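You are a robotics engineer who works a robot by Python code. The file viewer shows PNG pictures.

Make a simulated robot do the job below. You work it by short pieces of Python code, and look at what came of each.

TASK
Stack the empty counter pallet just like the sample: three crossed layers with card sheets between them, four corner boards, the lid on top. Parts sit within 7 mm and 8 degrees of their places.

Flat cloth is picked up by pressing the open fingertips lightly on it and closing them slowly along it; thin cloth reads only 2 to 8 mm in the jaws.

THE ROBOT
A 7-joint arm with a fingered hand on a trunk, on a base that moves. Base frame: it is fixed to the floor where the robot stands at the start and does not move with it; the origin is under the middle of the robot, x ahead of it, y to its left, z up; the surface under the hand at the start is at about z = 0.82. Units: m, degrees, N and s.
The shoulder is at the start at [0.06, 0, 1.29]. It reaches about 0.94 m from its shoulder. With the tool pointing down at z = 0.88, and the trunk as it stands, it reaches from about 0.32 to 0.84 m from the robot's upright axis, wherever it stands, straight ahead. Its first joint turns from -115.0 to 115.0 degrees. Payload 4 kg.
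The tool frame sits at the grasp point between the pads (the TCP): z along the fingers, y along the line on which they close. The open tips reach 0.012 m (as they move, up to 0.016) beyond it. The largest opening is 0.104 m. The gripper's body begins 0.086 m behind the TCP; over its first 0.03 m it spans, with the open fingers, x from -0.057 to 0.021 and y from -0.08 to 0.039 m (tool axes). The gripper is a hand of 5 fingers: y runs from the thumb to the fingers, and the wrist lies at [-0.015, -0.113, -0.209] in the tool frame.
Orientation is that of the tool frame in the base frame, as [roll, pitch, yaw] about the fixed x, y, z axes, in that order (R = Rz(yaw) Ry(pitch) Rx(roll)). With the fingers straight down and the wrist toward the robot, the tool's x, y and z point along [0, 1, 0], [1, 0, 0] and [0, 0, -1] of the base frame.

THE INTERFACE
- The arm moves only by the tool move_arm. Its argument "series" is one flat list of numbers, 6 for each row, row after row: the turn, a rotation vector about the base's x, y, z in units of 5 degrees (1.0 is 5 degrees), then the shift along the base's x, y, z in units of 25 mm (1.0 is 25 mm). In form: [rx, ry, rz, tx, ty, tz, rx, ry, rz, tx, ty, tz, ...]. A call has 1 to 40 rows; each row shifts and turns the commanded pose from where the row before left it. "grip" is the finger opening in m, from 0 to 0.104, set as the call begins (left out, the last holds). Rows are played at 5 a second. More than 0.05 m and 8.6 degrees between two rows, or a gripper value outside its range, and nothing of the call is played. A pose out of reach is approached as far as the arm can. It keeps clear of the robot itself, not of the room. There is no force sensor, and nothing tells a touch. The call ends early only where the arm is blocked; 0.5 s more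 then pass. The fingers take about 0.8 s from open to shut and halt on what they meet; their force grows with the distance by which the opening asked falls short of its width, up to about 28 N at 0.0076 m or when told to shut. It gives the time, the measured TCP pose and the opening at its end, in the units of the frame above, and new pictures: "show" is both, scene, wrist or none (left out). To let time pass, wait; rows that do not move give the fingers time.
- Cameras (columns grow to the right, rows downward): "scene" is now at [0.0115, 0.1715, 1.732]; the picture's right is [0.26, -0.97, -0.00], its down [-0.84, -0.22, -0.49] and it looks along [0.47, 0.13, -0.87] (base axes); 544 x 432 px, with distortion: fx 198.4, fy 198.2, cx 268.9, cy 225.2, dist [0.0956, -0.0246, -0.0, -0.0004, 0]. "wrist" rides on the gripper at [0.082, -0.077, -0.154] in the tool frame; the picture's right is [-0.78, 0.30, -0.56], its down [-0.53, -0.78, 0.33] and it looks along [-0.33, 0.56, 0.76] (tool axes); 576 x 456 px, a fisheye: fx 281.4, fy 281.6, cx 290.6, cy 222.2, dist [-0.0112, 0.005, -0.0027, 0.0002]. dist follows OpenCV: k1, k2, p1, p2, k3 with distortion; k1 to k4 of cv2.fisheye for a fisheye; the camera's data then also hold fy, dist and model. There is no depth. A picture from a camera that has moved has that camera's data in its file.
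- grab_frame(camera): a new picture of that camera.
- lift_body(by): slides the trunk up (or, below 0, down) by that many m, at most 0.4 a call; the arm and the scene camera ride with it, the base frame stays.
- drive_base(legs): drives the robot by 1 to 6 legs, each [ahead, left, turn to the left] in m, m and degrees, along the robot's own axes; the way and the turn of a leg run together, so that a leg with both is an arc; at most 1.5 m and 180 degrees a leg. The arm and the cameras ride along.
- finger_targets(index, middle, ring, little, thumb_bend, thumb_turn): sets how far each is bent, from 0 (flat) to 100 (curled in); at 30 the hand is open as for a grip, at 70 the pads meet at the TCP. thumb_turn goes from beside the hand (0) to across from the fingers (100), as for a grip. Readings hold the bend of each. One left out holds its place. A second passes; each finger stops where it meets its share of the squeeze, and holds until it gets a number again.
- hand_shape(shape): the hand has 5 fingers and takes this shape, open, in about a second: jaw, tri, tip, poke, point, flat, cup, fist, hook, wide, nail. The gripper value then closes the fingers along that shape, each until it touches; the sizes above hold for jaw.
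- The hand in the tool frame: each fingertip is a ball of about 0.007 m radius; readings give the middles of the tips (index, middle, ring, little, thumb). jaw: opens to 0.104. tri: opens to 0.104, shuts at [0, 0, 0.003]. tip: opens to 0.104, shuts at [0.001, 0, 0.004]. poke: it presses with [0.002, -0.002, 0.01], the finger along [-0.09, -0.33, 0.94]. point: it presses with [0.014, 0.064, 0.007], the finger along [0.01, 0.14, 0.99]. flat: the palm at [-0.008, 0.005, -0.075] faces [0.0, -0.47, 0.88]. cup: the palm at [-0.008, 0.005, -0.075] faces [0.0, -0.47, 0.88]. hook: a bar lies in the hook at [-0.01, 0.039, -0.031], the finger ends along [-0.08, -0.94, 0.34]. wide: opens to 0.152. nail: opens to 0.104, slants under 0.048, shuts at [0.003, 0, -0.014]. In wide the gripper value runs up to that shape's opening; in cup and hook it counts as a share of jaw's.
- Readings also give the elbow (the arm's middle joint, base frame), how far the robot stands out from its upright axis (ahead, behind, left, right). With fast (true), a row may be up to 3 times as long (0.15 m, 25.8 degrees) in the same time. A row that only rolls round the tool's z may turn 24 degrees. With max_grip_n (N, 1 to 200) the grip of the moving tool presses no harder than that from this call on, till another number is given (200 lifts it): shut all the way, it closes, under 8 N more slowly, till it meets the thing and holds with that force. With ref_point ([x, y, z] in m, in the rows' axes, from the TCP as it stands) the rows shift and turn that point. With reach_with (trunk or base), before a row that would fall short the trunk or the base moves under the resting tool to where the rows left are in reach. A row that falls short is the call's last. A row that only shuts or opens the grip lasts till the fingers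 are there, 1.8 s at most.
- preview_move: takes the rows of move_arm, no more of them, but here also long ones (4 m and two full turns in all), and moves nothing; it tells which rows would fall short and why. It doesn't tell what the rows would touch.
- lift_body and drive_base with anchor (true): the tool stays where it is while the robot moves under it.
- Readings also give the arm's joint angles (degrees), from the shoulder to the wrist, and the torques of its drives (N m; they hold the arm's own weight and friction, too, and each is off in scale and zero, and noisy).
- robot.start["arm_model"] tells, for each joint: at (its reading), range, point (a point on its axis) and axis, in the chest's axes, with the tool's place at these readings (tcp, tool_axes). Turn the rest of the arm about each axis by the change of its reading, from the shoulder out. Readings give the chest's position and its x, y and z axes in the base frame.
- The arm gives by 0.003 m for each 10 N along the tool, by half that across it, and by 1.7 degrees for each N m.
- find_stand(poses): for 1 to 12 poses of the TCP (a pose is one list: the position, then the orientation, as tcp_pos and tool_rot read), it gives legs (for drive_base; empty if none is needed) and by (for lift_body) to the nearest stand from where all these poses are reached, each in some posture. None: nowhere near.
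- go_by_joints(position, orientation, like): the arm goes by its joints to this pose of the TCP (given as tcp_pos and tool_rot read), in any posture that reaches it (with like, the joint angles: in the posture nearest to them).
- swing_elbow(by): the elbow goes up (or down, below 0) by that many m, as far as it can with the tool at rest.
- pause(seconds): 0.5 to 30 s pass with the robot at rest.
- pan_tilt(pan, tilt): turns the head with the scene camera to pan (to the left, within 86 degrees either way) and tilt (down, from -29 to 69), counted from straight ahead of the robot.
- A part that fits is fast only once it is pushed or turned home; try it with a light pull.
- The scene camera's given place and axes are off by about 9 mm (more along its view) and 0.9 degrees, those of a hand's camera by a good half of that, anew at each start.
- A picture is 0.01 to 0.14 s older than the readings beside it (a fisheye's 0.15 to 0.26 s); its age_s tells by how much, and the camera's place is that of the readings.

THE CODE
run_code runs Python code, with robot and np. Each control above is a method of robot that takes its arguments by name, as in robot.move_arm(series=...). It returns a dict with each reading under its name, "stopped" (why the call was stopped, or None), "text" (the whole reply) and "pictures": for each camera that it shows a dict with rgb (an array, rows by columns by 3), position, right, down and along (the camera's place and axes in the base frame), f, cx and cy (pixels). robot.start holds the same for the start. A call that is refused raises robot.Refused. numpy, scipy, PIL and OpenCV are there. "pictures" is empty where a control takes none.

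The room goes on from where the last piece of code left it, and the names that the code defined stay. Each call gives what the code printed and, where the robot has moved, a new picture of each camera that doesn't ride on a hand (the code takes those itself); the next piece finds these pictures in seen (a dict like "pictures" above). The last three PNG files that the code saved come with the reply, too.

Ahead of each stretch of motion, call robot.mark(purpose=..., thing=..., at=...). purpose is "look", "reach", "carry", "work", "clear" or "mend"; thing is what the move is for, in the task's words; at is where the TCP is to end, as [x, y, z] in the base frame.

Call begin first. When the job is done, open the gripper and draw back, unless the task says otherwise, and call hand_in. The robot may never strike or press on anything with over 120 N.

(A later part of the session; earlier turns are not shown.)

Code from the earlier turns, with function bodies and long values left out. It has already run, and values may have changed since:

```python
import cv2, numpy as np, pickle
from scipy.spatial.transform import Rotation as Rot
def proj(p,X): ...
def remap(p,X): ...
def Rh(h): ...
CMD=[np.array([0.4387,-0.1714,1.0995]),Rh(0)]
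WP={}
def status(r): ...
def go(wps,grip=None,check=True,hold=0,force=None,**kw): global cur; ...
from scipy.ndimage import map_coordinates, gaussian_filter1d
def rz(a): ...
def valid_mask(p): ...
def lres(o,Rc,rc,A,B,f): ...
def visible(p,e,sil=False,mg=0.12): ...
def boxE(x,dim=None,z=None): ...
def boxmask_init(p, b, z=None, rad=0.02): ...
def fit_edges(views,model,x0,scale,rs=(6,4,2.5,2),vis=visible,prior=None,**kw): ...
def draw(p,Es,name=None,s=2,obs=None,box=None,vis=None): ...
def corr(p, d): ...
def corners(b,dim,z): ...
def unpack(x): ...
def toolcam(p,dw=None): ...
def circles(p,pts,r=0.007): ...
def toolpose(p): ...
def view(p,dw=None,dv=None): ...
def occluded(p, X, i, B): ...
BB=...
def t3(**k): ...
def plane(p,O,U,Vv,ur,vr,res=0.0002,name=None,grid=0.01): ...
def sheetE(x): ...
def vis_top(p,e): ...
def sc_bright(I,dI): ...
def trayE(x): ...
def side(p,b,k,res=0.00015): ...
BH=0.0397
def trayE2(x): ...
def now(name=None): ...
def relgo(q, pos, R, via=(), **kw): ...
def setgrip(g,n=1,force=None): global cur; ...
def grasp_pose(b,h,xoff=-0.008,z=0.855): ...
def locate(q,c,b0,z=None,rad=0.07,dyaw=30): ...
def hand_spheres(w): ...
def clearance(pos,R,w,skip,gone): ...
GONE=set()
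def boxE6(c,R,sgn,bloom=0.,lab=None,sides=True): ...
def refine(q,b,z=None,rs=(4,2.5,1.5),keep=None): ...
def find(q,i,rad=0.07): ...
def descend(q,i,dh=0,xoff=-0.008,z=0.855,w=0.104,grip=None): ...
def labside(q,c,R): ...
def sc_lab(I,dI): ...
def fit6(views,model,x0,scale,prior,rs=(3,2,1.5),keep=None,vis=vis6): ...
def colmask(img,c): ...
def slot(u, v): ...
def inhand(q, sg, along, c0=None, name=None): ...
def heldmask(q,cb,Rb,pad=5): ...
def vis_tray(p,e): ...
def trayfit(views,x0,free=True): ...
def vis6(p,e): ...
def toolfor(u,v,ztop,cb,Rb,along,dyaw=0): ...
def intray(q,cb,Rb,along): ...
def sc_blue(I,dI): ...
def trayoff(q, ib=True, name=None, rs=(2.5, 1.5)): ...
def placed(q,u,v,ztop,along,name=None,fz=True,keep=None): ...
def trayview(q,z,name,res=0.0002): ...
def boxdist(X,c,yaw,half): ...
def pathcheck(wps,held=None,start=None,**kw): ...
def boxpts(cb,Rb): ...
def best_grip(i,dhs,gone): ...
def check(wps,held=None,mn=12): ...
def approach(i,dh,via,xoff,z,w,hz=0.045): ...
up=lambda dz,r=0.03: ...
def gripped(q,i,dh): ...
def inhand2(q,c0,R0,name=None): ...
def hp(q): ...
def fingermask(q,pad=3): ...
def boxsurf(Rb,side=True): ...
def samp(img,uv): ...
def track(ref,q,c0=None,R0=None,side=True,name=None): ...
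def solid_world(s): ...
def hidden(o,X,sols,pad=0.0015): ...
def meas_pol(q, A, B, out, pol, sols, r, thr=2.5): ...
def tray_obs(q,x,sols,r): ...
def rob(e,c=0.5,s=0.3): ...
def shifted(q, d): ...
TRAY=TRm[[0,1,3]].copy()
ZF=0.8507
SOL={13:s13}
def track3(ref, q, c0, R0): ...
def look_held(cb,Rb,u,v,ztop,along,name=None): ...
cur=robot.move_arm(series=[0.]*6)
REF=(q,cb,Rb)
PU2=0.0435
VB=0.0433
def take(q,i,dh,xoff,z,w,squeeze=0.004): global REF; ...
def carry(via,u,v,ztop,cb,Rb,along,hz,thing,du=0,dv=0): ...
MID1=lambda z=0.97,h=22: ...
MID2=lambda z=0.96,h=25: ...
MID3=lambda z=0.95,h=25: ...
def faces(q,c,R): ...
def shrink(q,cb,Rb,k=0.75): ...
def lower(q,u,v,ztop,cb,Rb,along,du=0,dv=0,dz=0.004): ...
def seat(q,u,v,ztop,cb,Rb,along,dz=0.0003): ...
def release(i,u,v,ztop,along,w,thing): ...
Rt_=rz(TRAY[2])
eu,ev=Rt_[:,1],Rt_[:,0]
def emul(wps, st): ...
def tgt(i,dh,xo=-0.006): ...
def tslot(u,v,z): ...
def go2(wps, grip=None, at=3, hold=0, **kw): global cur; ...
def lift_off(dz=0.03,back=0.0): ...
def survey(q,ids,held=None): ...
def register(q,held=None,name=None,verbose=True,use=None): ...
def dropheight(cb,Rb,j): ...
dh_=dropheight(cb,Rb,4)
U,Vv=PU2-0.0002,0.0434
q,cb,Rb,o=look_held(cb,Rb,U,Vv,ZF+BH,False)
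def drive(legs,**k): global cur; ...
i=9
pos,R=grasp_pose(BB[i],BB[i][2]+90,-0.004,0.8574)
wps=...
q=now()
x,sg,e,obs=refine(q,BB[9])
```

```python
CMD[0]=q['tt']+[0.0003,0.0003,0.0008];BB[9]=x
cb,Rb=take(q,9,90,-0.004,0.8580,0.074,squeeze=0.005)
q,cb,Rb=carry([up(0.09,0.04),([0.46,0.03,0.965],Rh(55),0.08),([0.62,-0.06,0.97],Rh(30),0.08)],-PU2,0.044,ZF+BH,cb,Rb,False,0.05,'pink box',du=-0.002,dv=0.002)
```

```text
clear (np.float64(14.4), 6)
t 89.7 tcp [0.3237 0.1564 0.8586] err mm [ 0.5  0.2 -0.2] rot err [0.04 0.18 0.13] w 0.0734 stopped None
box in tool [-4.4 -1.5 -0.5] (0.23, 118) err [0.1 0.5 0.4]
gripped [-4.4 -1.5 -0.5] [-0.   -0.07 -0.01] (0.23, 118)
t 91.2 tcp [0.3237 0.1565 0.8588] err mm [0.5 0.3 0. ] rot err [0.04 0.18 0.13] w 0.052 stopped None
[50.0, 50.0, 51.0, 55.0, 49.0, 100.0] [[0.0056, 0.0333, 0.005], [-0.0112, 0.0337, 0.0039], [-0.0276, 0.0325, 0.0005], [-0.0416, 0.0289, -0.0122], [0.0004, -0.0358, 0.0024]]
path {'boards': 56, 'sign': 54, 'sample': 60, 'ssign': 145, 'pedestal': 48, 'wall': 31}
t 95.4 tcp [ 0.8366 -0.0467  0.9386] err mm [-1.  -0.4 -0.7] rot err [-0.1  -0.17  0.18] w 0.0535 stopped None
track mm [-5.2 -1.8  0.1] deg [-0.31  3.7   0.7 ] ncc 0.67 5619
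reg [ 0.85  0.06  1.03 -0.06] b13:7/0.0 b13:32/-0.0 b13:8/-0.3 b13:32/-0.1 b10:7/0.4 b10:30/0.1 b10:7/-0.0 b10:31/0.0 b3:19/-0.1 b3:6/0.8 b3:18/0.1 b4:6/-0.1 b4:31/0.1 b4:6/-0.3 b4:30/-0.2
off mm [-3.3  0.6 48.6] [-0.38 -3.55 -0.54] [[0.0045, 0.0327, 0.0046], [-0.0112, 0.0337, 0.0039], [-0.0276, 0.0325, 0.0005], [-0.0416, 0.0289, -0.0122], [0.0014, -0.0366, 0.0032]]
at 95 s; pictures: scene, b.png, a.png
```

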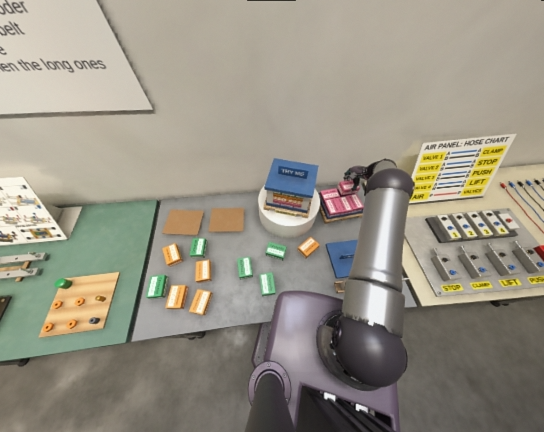

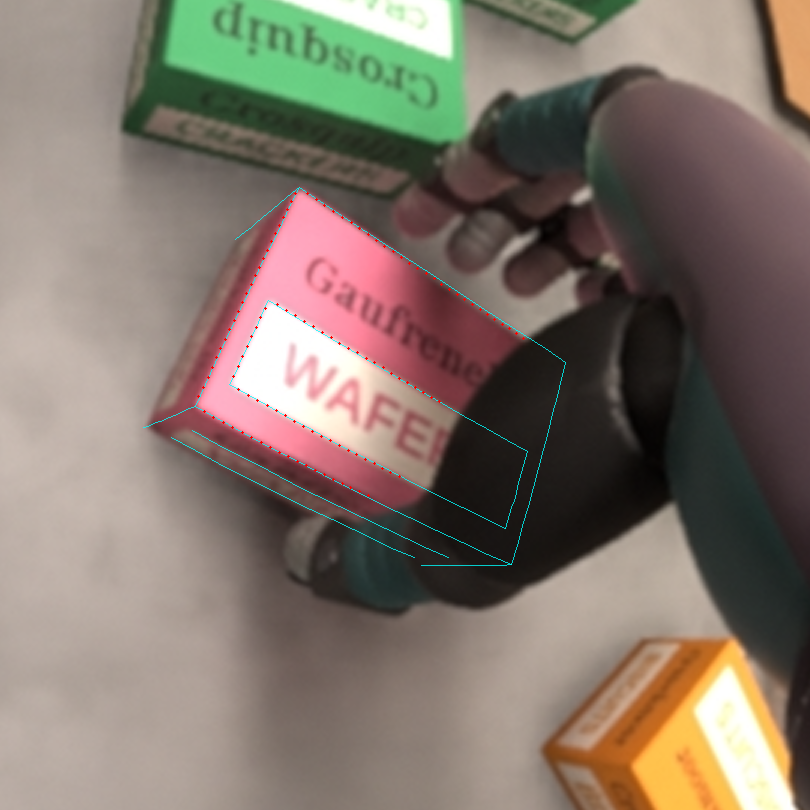

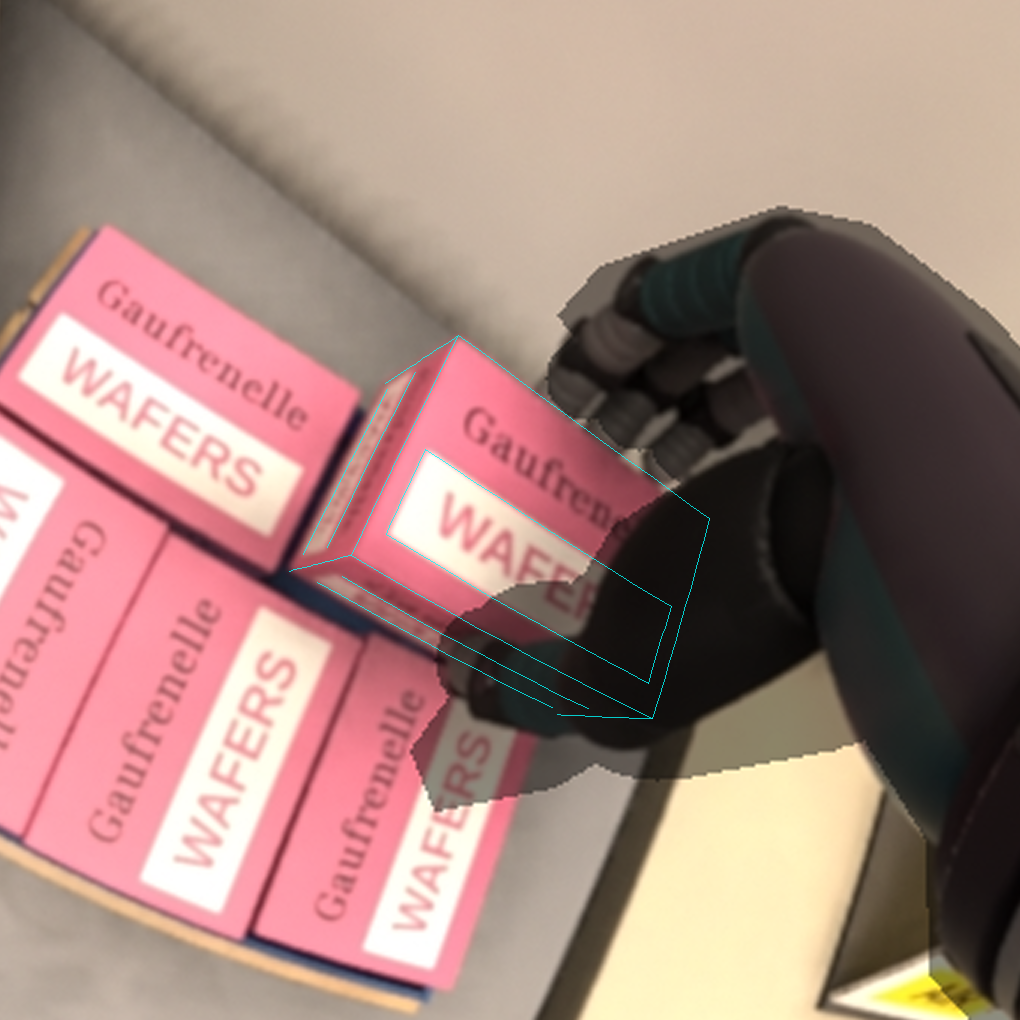

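```python
cb,Rb=shrink(q,cb,Rb,0.95)
dh_=dropheight(cb,Rb,4);print('thumb bottom below box top',dh_)
U,Vv=-0.0430,0.0432
q,cb,Rb,o=lower(q,U,Vv,ZF+BH,cb,Rb,False,du=-0.0015,dv=0.003,dz=0.019)
trayview(q,ZF+BH,'b.png')
if abs(o[0]+0.0015)<0.0015 and abs(o[1]-0.003)<0.002:
    pos,R=toolfor(U,Vv,ZF+BH,cb,Rb,False)
    relgo(q,pos+[0,0,dh_+0.0012],R,via=[(pos+[0,0,0.017],R,0.001)],v=0.004,v0=0.003,v1=0.003,hold=1)
    q,cb,Rb,o=look_held(cb,Rb,U,Vv,ZF+BH,False)
    trayview(q,ZF+BH,'a.png')
```

```text
slip mm,deg [-0.04  0.01  0.  ] ncc 0.89
thumb bottom below box top 0.010321576690257742
t 96.8 tcp [ 0.8379 -0.0444  0.9079] err mm [-0.  -0.9 -1.4] rot err [ 0.   -0.24  0.23] w 0.0535 stopped None
slip mm,deg [-0.53  0.54 -0.54] ncc 0.88
reg [ 0.28 -0.33 -0.66 -0.06] b13:9/-0.1 b13:40/0.1 b13:10/-0.2 b13:39/-0.2 b10:8/0.3 b10:35/0.0 b10:9/-0.0 b10:37/0.1 b3:26/-0.2 b3:6/1.0 b3:21/0.2 b4:8/0.1 b4:37/-0.0 b4:35/-0.0
off mm [-2.8  4.7 17.2] [-0.11 -0.1   0.52]
t 98.4 tcp [ 0.8317 -0.0438  0.9028] err mm [-0.8 -0.7 -0.9] rot err [ 0.05 -0.33  0.25] w 0.0536 stopped None
slip mm,deg [ 0.48 -0.23 -0.09] ncc 0.90
reg [0.89 1.14 0.31 0.09] b13:9/-0.0 b13:41/0.1 b13:10/-0.0 b13:41/-0.1 b10:36/-0.3 b10:9/0.2 b10:38/0.3 b3:27/0.1 b3:6/-1.4 b3:21/-0.4 b4:35/0.0 b4:33/-0.1
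off mm [ 1.5  0.5 12.4] [-0.06 -0.09  0.28]
at 98 s; pictures: scene, b.png, a.png
```

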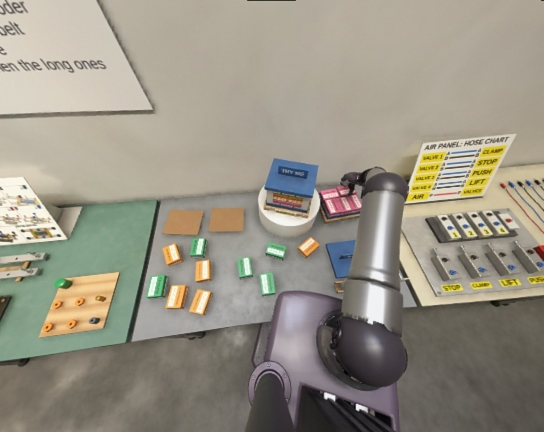

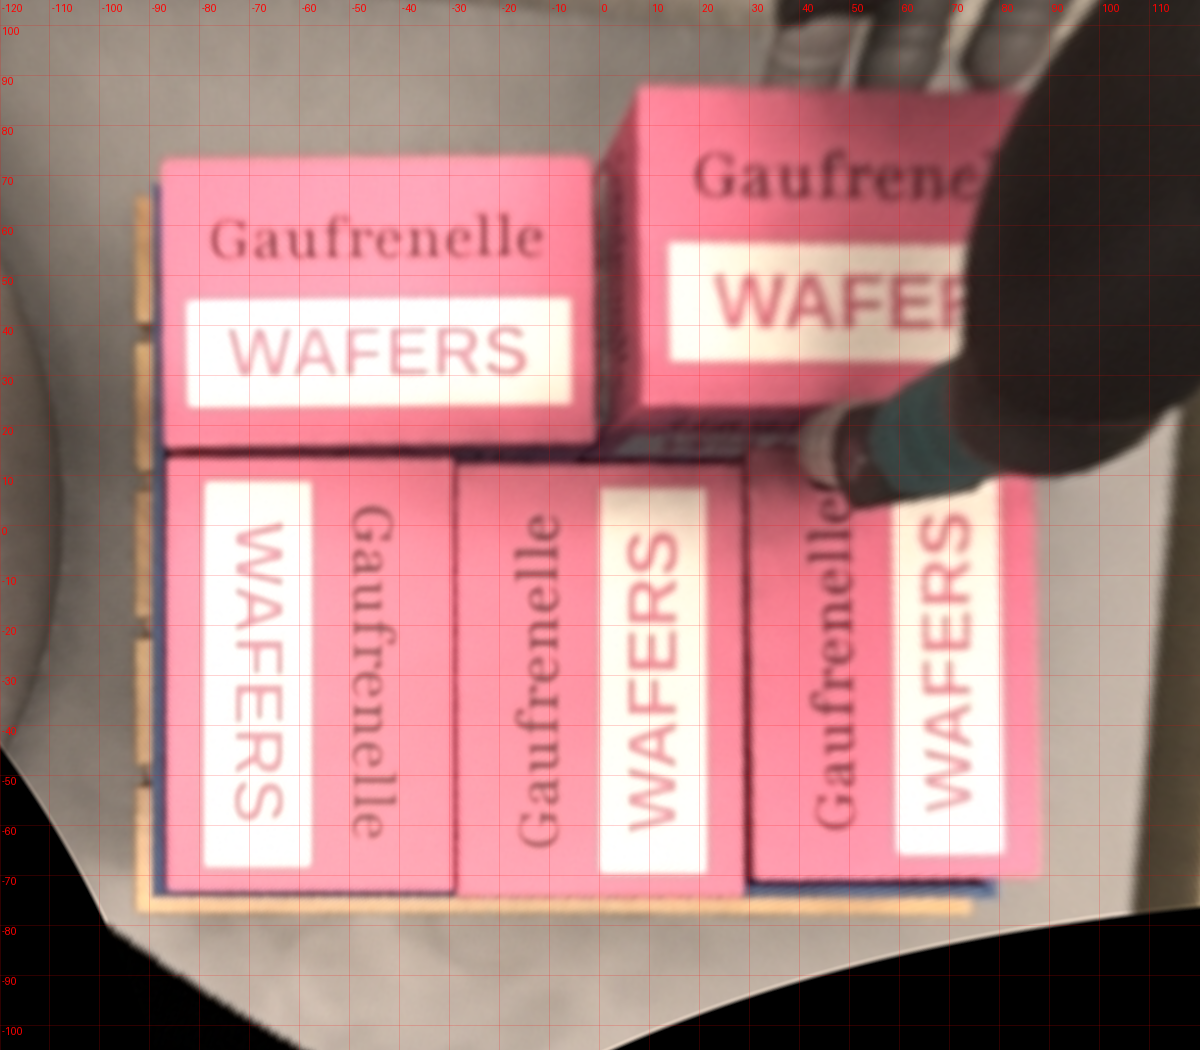

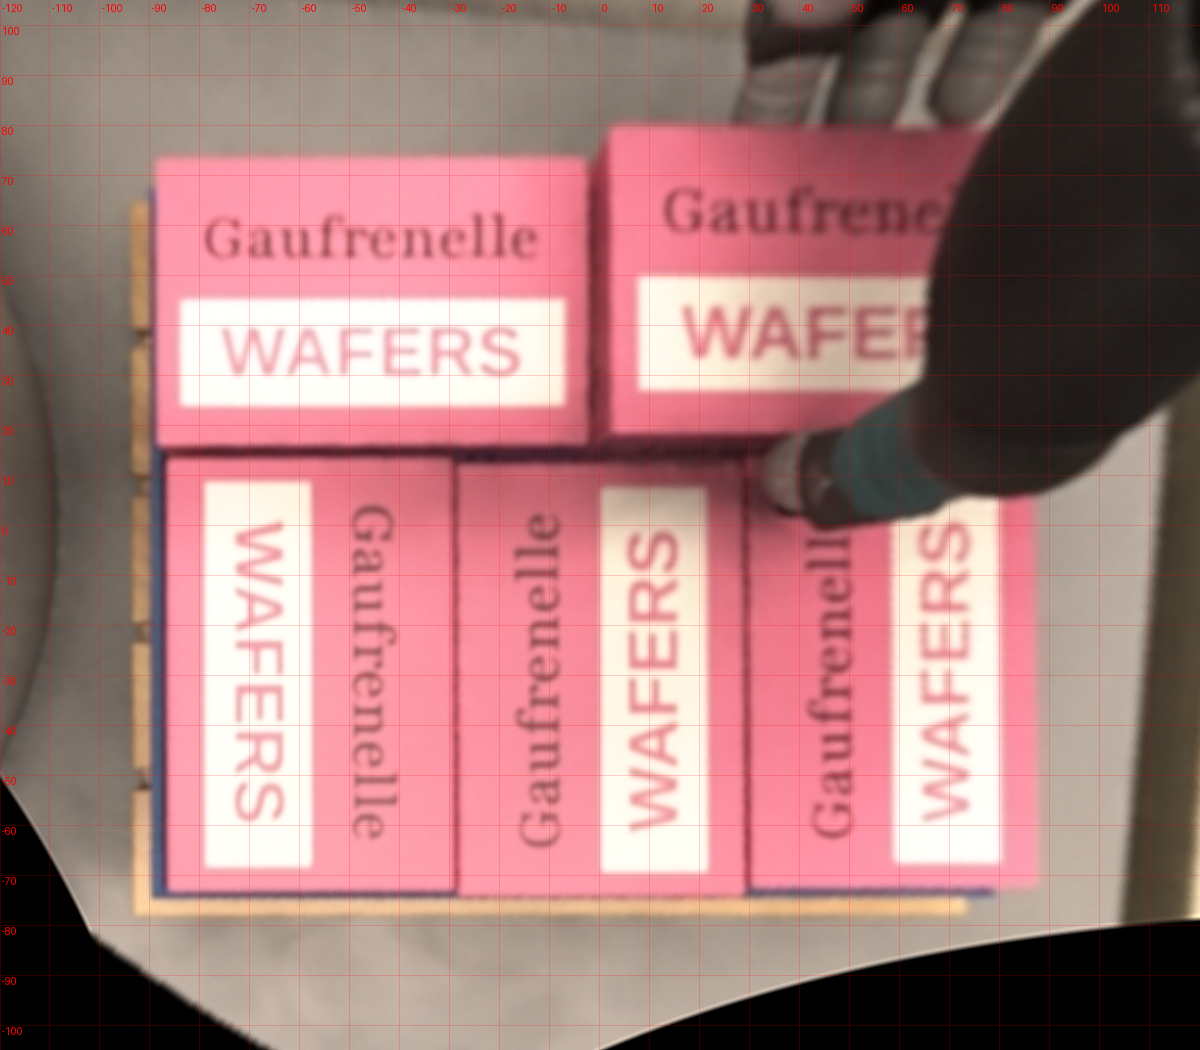

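```python
keys=list(WP);prevc=None
for k in keys[-9:]:
    p=WP[k]
    if p['tcp'][0]<0.7: prevc=None;continue
    v_=view(p);r_=register(v_,(cb,Rb),verbose=False,use=(13,10))
    f_=lambda d:np.round((d@Rt_)[[1,0,2]]*1000,1)
    print(k,'reg-cmd',f_(r_['tt']-p['cmd'][0]),'read-cmd',f_(v_['tt']-p['cmd'][0]),'step',None if prevc is None else f_(p['cmd'][0]-prevc),p['q']);prevc=p['cmd'][0]
q=register(view(WP[keys[-1]]),(cb,Rb),use=(13,10));survey(q,(3,4),(cb,Rb));print(intray(q,cb,Rb,False))
```

```text
w36 reg-cmd [ 0.8 -0.9  0.4] read-cmd [ 0.8 -1.1  0.4] step None [-3.2, 82.6, -17.8, 41.9, -116.0, -34.2, 110.2]
w37 reg-cmd [-0.2 -2.  -0.2] read-cmd [-0.3 -1.6 -0.2] step [  0.8   0.6 -33.2] [-3.3, 87.0, -17.7, 37.8, -119.5, -32.3, 114.2]
w38 reg-cmd [-0.4 -1.3  0.4] read-cmd [-0.  -0.4  0.6] step [ 0.7 -0.8 -2.9] [-3.2, 87.6, -17.9, 37.0, -119.5, -33.0, 114.6]
w39 reg-cmd [-0.1 -0.6  0.5] read-cmd [0.3 0.  0.8] step [0. 0. 0.] [-3.2, 87.6, -17.9, 36.9, -119.5, -33.0, 114.7]
w42 reg-cmd [ 0.2 -1.5 -0.3] read-cmd [-0.7 -1.7 -1.2] step None [4.4, 82.4, -15.9, 41.8, -117.6, -36.9, 105.7]
w43 reg-cmd [-0.6 -0.3 -1.8] read-cmd [-0.9 -0.1 -1.4] step [  2.3   1.6 -29.9] [4.0, 85.4, -13.9, 40.6, -119.3, -32.0, 103.8]
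w44 reg-cmd [ 0.2 -0.  -1.4] read-cmd [-0.6 -1.  -1.4] step [ 2.8 -4.7 -5.7] [3.9, 84.9, -13.1, 42.7, -118.3, -30.6, 102.2]
reg [ 0.85  0.97  0.   -0.03] b13:9/-0.2 b13:41/0.0 b13:10/-0.1 b13:41/-0.1 b10:36/-0.0 b10:9/0.0 b10:37/0.2
3 placed: du 0.4 dv -1.2 dz 0.0 dyaw 0.18 (0.02, 55)
    -> [-58.4 -29.2] 0.18
4 placed: du 1.1 dv -0.3 dz 0.0 dyaw -0.13 (0.02, 78)
    -> [45.3 44.9] 89.87
(array([-0.0416,  0.0434,  0.9025]), array([-0.0555, -0.0924,  0.1585]))
at 98 s; pictures: none, as the robot has not moved
```

```python
go([(CMD[0]-eu*0.0018-ev*0.0003-[0,0,0.0006],CMD[1])],v=0.003,v0=0.003,v1=0.003,hold=1)
q=now();cb,Rb,cc=track3(REF,q,cb,Rb);q=register(q,(cb,Rb));a,r=intray(q,cb,Rb,False);print(a,r)
if abs(a[0]+0.0434)<0.001 and abs(a[1]-0.0432)<0.001:
    q=release(9,-PU2,VB,ZF+BH,False,0.066,'pink box');survey(q,(13,10,3,4,9))
```

```text
t 99.1 tcp [ 0.8315 -0.0449  0.9019] err mm [-1.5 -0.1 -1.2] rot err [ 0.27 -0.33  0.26] w 0.0536 stopped None
slip mm,deg [ 0.05 -0.01  0.21] ncc 0.89
reg [ 0.54  0.6  -0.23  0.01] b13:9/-0.2 b13:41/-0.1 b13:10/-0.0 b13:41/0.0 b10:35/-0.1 b10:9/0.1 b10:37/0.3 b3:27/0.1 b3:6/-1.0 b3:21/-0.2 b4:8/0.2 b4:36/-0.1 b4:34/0.1
[-0.042   0.0425  0.9024] [-0.1174 -0.2262  0.0131]
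at 99 s; pictures: scene
```

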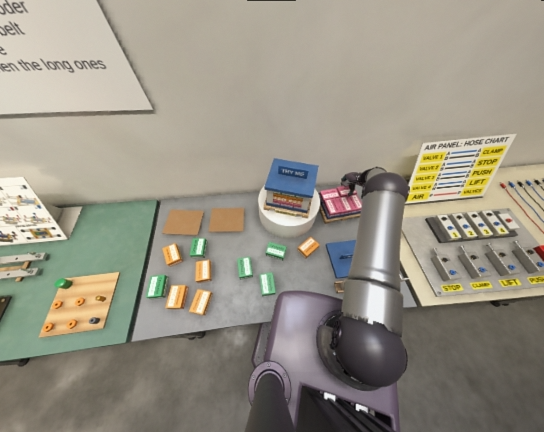

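```python
q=release(9,-PU2,VB,ZF+BH,False,0.066,'pink box');survey(q,(13,10,3,4,9))
```

```text
t 100.5 tcp [ 0.8315 -0.0454  0.9019] err mm [-1.5 -0.6 -1.2] rot err [ 0.09 -0.2   0.15] w 0.0671 stopped None
[44.0, 45.0, 45.0, 45.0, 44.0, 99.0] [[0.0056, 0.0395, 0.0033], [-0.0106, 0.0411, 0.0042], [-0.0283, 0.0398, 0.0], [-0.043, 0.0412, -0.0112], [0.0004, -0.0416, 0.0029]]
reg [-0.29  0.39 -0.1   0.  ] ibB:5/-0.9 b13:9/-0.0 b13:41/-0.1 b13:10/-0.2 b13:41/-0.2 b10:8/0.3 b10:36/-0.1 b10:9/0.1 b10:38/0.3 b3:25/-0.2 b3:21/0.1 b4:8/0.3 b4:38/-0.2 b4:8/-0.9 b4:36/-0.1
placed: du 1.2 dv -0.8 dz -0.0 dyaw 0.59 (0.14, 121)
13 placed: du 0.0 dv 0.0 dz -0.0 dyaw -0.03 (0.03, 100)
    -> [ 57.9 -29.7] -0.03
10 placed: du -0.1 dv -0.0 dz -0.0 dyaw 0.09 (0.06, 91)
    -> [ -0.2 -31. ] 0.09
3 placed: du -0.2 dv -1.4 dz 0.0 dyaw -0.19 (0.06, 53)
    -> [-58.6 -30.7] -0.19
4 placed: du 0.4 dv 0.0 dz -0.0 dyaw -0.21 (0.08, 89)
    -> [45.6 44.9] 89.79
9 placed: du -0.0 dv 0.0 dz 0.0 dyaw 0.74 (0.04, 45)
    -> [-42.4  42.6] 90.74
at 101 s; pictures: scene, a.png
```

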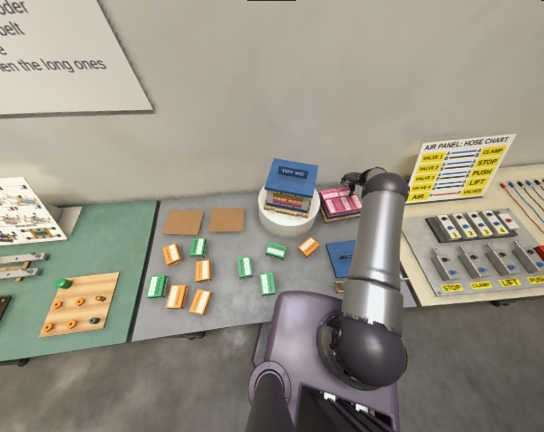

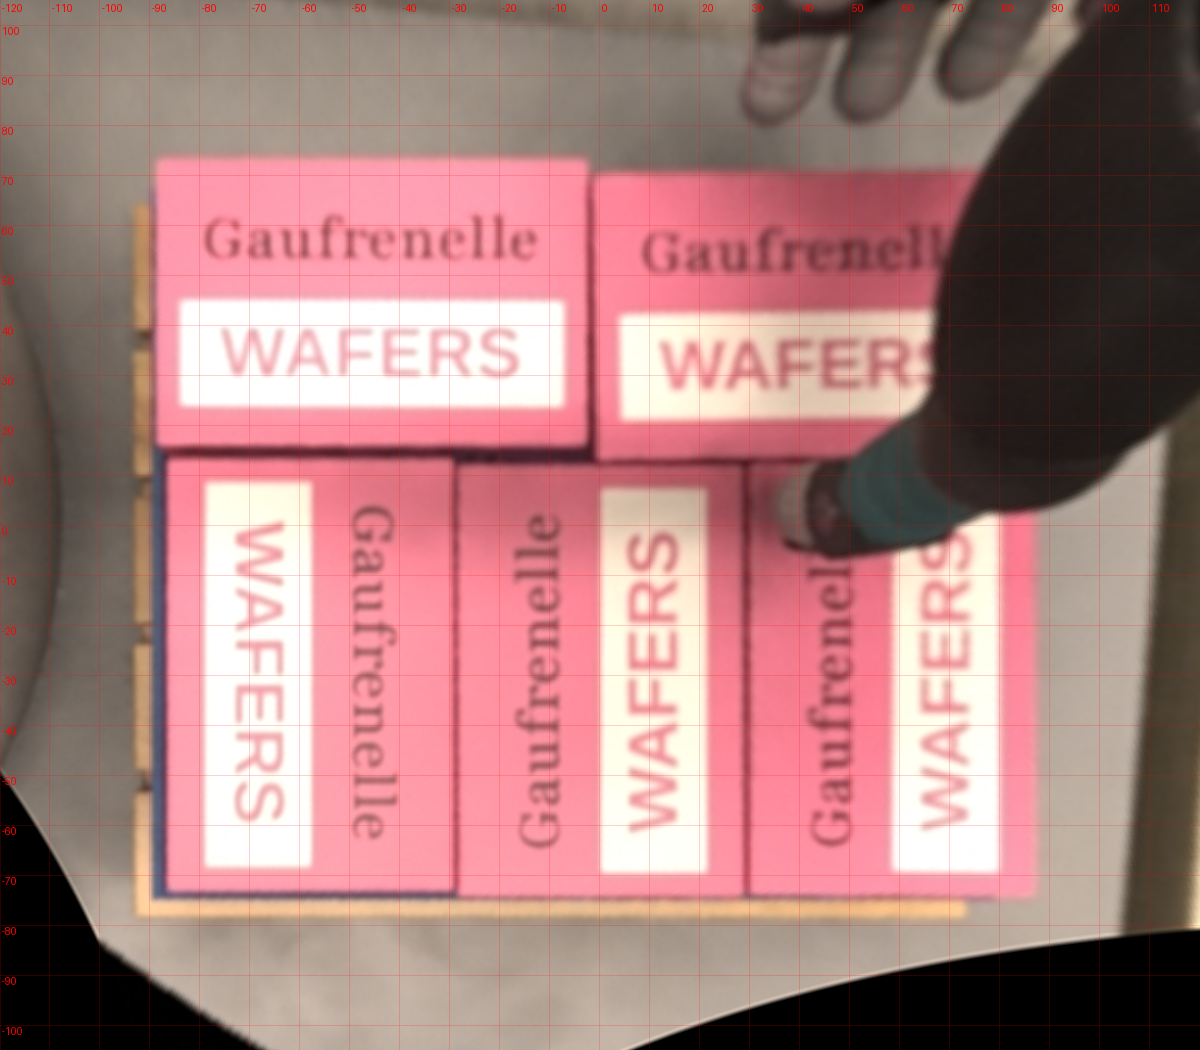

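```python
def tipsover(u,v,z): 
    R=Rh(TRAY[2]);return np.r_[slot(u,v),z]-R@np.array([-0.004,0,0]),R
ZL=ZF+BH
pos,R=tipsover(SOL[3][0],SOL[3][1],ZL+0.0105)
robot.mark(purpose='work',thing='pink box',at=[float(a) for a in pos])
EF=-ev*0.0008+np.array([0,0,-0.0005])
go([(CMD[0]+[0,0,0.008],CMD[1],0.005),(pos-EF+[0,0,0.008],R,0.005),(pos-EF+[0,0,0.003],R)],grip=0.03,v=0.02,v0=0.006,v1=0.004)
print(cur['fingertips'])
go([(pos-EF-[0,0,0.0012],R,0.0003),(pos-EF-[0,0,0.0012]+ev*0.0022+eu*0.0004,R)],v=0.002,v0=0.002,v1=0.002,hold=1)
q=register(now(),use=(13,10,4));survey(q,(3,9));print(cur['fingertips']);trayview(q,ZL,'a.png');
```

```text
t 102.2 tcp [ 0.7722 -0.0921  0.9053] err mm [-1.4  0.4  0.9] rot err [-0.    0.    0.07] w 0.0306 stopped None
[[0.0062, 0.0215, 0.0033], [-0.0107, 0.0221, 0.0043], [-0.028, 0.0225, 0.0006], [-0.0429, 0.0252, -0.0121], [-0.0001, -0.0236, 0.0027]]
t 103.3 tcp [ 0.7738 -0.0919  0.9024] err mm [-1.6 -0.7  2.2] rot err [0.05 0.13 0.07] w 0.0312 stopped None
reg [ 0.17 -0.51 -0.28  0.12] obF:66/-0.0 itF:67/0.4 b13:7/0.1 b13:33/0.1 b13:8/-0.1 b13:33/0.1 b10:7/0.0 b10:32/0.0 b10:9/0.4 b10:32/0.1 b4:5/-0.0 b4:30/0.0 b4:5/-0.0 b4:28/0.0
3 placed: du 0.5 dv 0.0 dz -0.0 dyaw -1.96 (0.2, 10)
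    -> [-58.2 -30.6] -1.96
9 placed: du 0.0 dv -0.1 dz 0.0 dyaw 0.62 (0.05, 36)
    -> [-42.3  42.5] 90.62
[[0.0063, 0.0216, 0.0038], [-0.0107, 0.0221, 0.0043], [-0.028, 0.0225, 0.0006], [-0.0429, 0.0252, -0.0121], [-0.0003, -0.0234, 0.0034]]
at 103 s; pictures: scene, a.png
```

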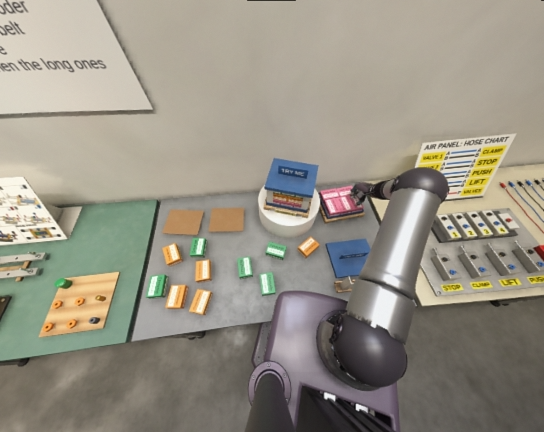

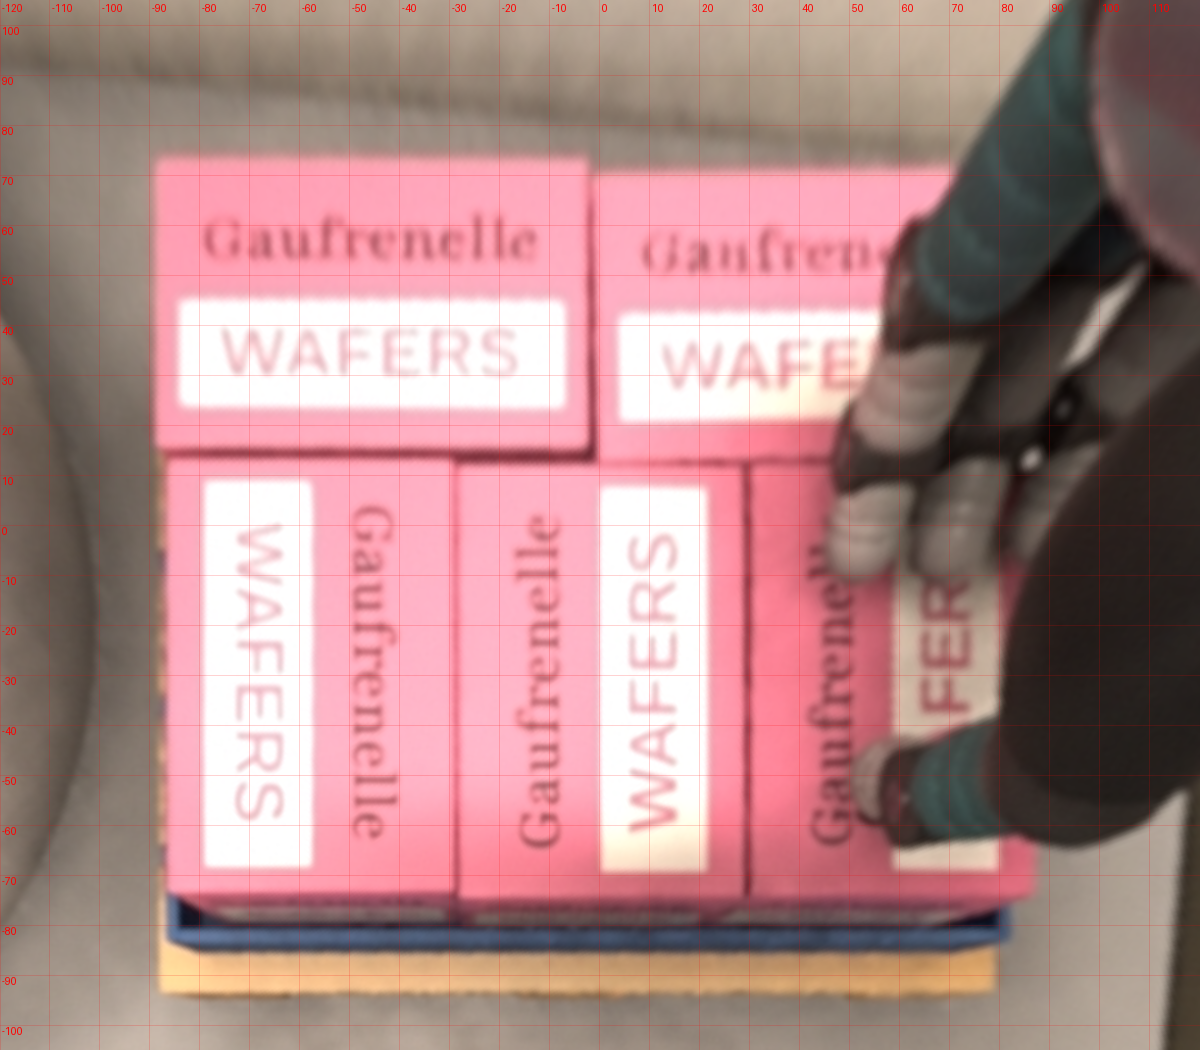

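```python
def edge_v(q,z,ur,v0,r=0.003,axis='v'):
    # position of the strongest step across v (or u), averaged along the other axis
    a=np.linspace(ur[0],ur[1],40);b=v0+np.arange(-r-0.001,r+0.001,0.0001);A,B=np.meshgrid(a,b)
    Uu,Vw=(A,B) if axis=='v' else (B,A)
    X=np.r_[TRAY[:2],z]+Uu[...,None]*eu+Vw[...,None]*ev
    I=remap(q,X).astype(float).mean(1);g=np.linalg.norm(gaussian_filter1d(I,3,axis=0,order=1),axis=1)[10:-10]
    return round(b[10:-10][g.argmax()]*1000,1)
print('before',edge_v(q,ZL,(-0.05,-0.033),-0.074),edge_v(q,ZL,(-0.083,-0.07),-0.074),'box13',edge_v(q,ZL,(0.04,0.08),-0.073))
go([(CMD[0]+ev*0.002,CMD[1])],v=0.002,v0=0.002,v1=0.002,hold=1)
q=register(now(),use=(13,10,4));survey(q,(9,));trayview(q,ZL,'a.png')
print('after',edge_v(q,ZL,(-0.05,-0.033),-0.073),edge_v(q,ZL,(-0.083,-0.07),-0.073))
```

```text
before -74.3 -74.2 box13 -73.5
t 104.1 tcp [ 0.7762 -0.0907  0.9035] err mm [-0.9 -0.4  3.3] rot err [0.09 0.04 0.07] w 0.0269 stopped None
reg [ 0.68 -0.23 -0.82  0.07] obF:66/-0.0 itF:67/0.2 b13:7/-0.0 b13:33/-0.0 b13:8/-0.1 b13:33/-0.1 b10:7/0.0 b10:32/-0.0 b10:9/0.2 b10:33/0.2 b4:5/-0.0 b4:30/-0.2 b4:5/-0.1 b4:28/0.0
9 placed: du -0.1 dv 0.0 dz 0.0 dyaw 0.53 (0.07, 35)
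    -> [-42.5  42.5] 90.53
after -74.2 -74.1
at 104 s; pictures: scene, a.png
```

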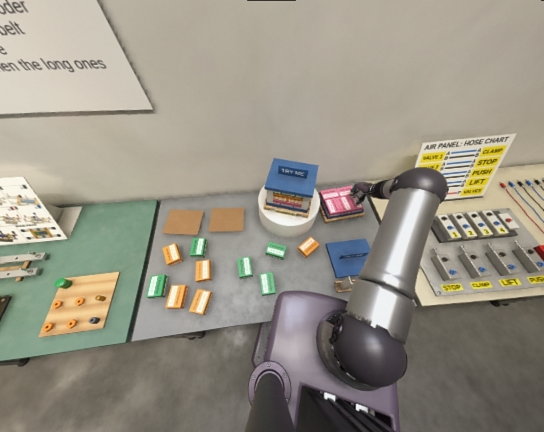

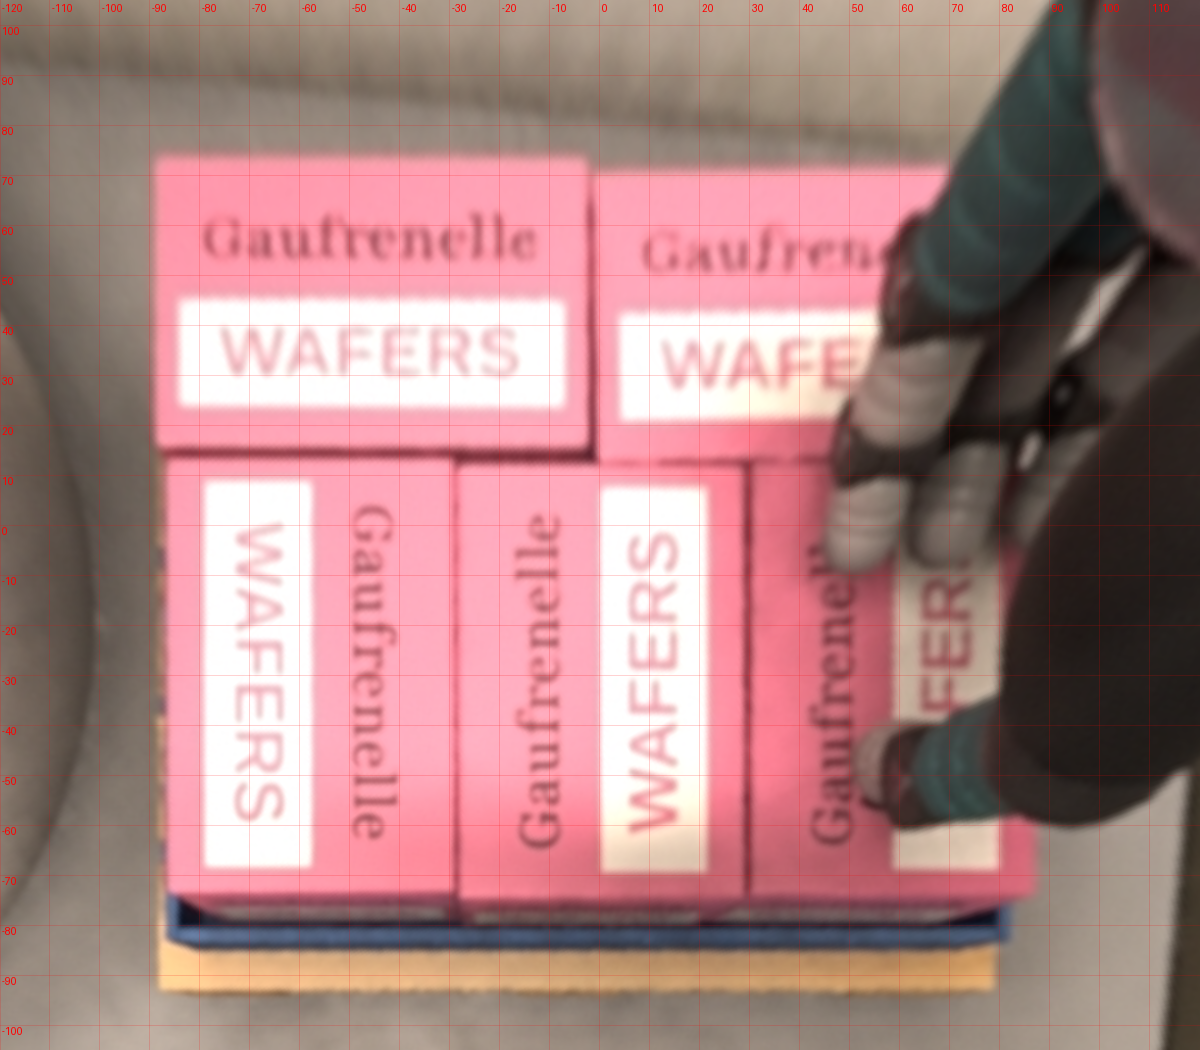

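```python
def Rp(h,pitch=0,roll=0): # pitch>0: finger side (+y) down; roll>0: little-finger side down
    return Rh(h)@Rot.from_euler('xy',[pitch,roll],degrees=True).as_matrix()
print(Rp(0,10)@[0,1,0],Rp(0,0,10)@[-1,0,0])
R=Rp(TRAY[2],-15)
pos=np.r_[slot(SOL[3][0],-0.0742-0.007-0.006),ZL+0.022]-R@np.array([0.002,0,0.003])
robot.mark(purpose='mend',thing='pink box',at=[float(a) for a in pos-[0,0,0.03]])
go([(CMD[0]+[0,0,0.018],CMD[1],0.01),(pos-EF,R)],v=0.03,v0=0.008)
cur=robot.hand_shape(shape='poke');status(cur);print(cur['fingertips'],cur['bend'])
q=now();draw(q,circles(q,q['tt']+q['tips']@q['tR'].T),'a.png',2);
```

```text
[ 0.9848 -0.     -0.1736] [-0.     -0.9848 -0.1736]
t 105.7 tcp [ 0.7232 -0.1236  0.9151] err mm [-1.4 -0.7 -0.7] rot err [ 0.   -0.    0.07] w 0.0294 stopped None
t 107.3 tcp [ 0.7228 -0.1239  0.9151] err mm [-1.8 -1.  -0.7] rot err [ 0.   -0.    0.07] w 0.0001 stopped None
[[0.002, 0.0038, 0.0038], [-0.0093, -0.0027, -0.0424], [-0.0249, -0.007, -0.051], [-0.0389, -0.0082, -0.054], [0.0124, -0.0002, -0.0375]] [68.0, 90.0, 93.0, 91.0, 100.0, 91.0]
at 107 s; pictures: scene, a.png
```

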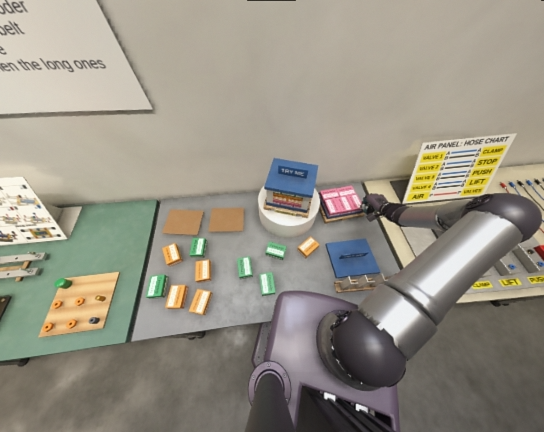

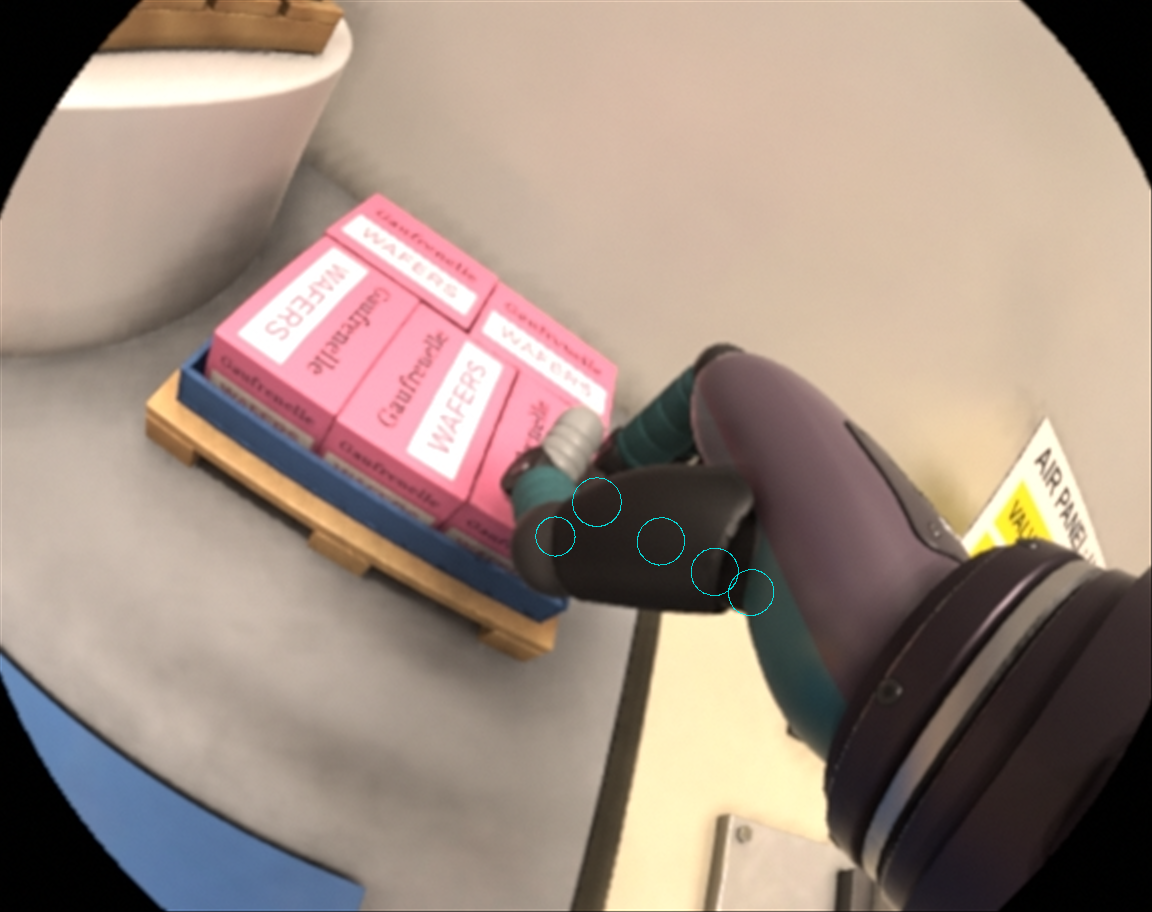

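```python
def pokemask():
    m=np.ones((456,576),np.uint8);cv2.fillPoly(m,[(np.array([(495,480),(540,420),(580,400),(620,420),(700,340),(780,400),(780,630),(560,620),(505,570)])/2).astype(np.int32)],0);return m
def fingermask(q,pad=3):
    t=toolcam(q);m=valid_mask(q).copy()
    if q['tips'][1][2]<-0.03: return m*pokemask()
    for j,c in enumerate(q['tips']):
        if j<4: cv2.line(m,tuple(proj(t,c+[0,0.002,-0.012]).astype(int)),tuple(proj(t,c+[0,0.008,-0.05]).astype(int)),0,24+pad)
    th=q['tips'][4];P=[th+[0,0,-0.006],th+[0,0,-0.025],np.array([-0.002,th[1]*0.5-0.02,-0.055]),np.array([-0.005,-0.035,-0.085])]
    for a,b,wd in zip(P[:-1],P[1:],(32,46,74)): cv2.line(m,tuple(proj(t,a).astype(int)),tuple(proj(t,b).astype(int)),0,wd+pad)
    return m
def tipat(u,v,z,R,tip): return np.r_[slot(u,v),z]-R@np.array(tip)
def tipnow(q,j=0):
    d=(q['tt']+q['tR']@q['tips'][j]-np.r_[TRAY[:2],0])@Rt_;return np.round(d[[1,0,2]]*1000,1)
EF=-ev*0.0015+np.array([0,0,-0.0005])
robot.mark(purpose='work',thing='pink box',at=[float(a) for a in tipat(-0.0586,-0.08,ZL-0.007,R,[0.002,0,0.003])])
go([(tipat(-0.0586,-0.0742-0.007-0.007,ZL-0.007,R,[0.002,0.002,0.003])-EF,R)],v=0.015,v0=0.008,v1=0.005,hold=1)
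q=register(now(),use=(13,10,4));print(tipnow(q),cur['fingertips'][0]);trayview(q,ZL,'b.png')
print(edge_v(q,ZL,(-0.042,-0.032),-0.074),edge_v(q,ZL,(-0.02,0.02),-0.074))
draw(q,circles(q,q['tt']+q['tips']@q['tR'].T),'a.png',2);
```

```text
t 109.1 tcp [ 0.7207 -0.1261  0.8859] err mm [-2.1 -1.8 -0.4] rot err [0.09 0.04 0.07] w 0.0001 stopped None
reg [0.1  0.92 0.49 0.05] otF:57/-0.1 obF:60/0.8 itF:36/-0.2 b13:5/0.4 b13:19/-0.0 b13:7/0.0 b13:18/0.2 b10:5/-0.1 b10:18/-0.0 b10:8/-0.1 b10:18/-0.2 b4:24/0.4 b4:23/-0.1
[-58.6 -90.5 883. ] [0.0021, 0.0, 0.0027]
-74.5 -75.5
at 109 s; pictures: scene, b.png, a.png
```

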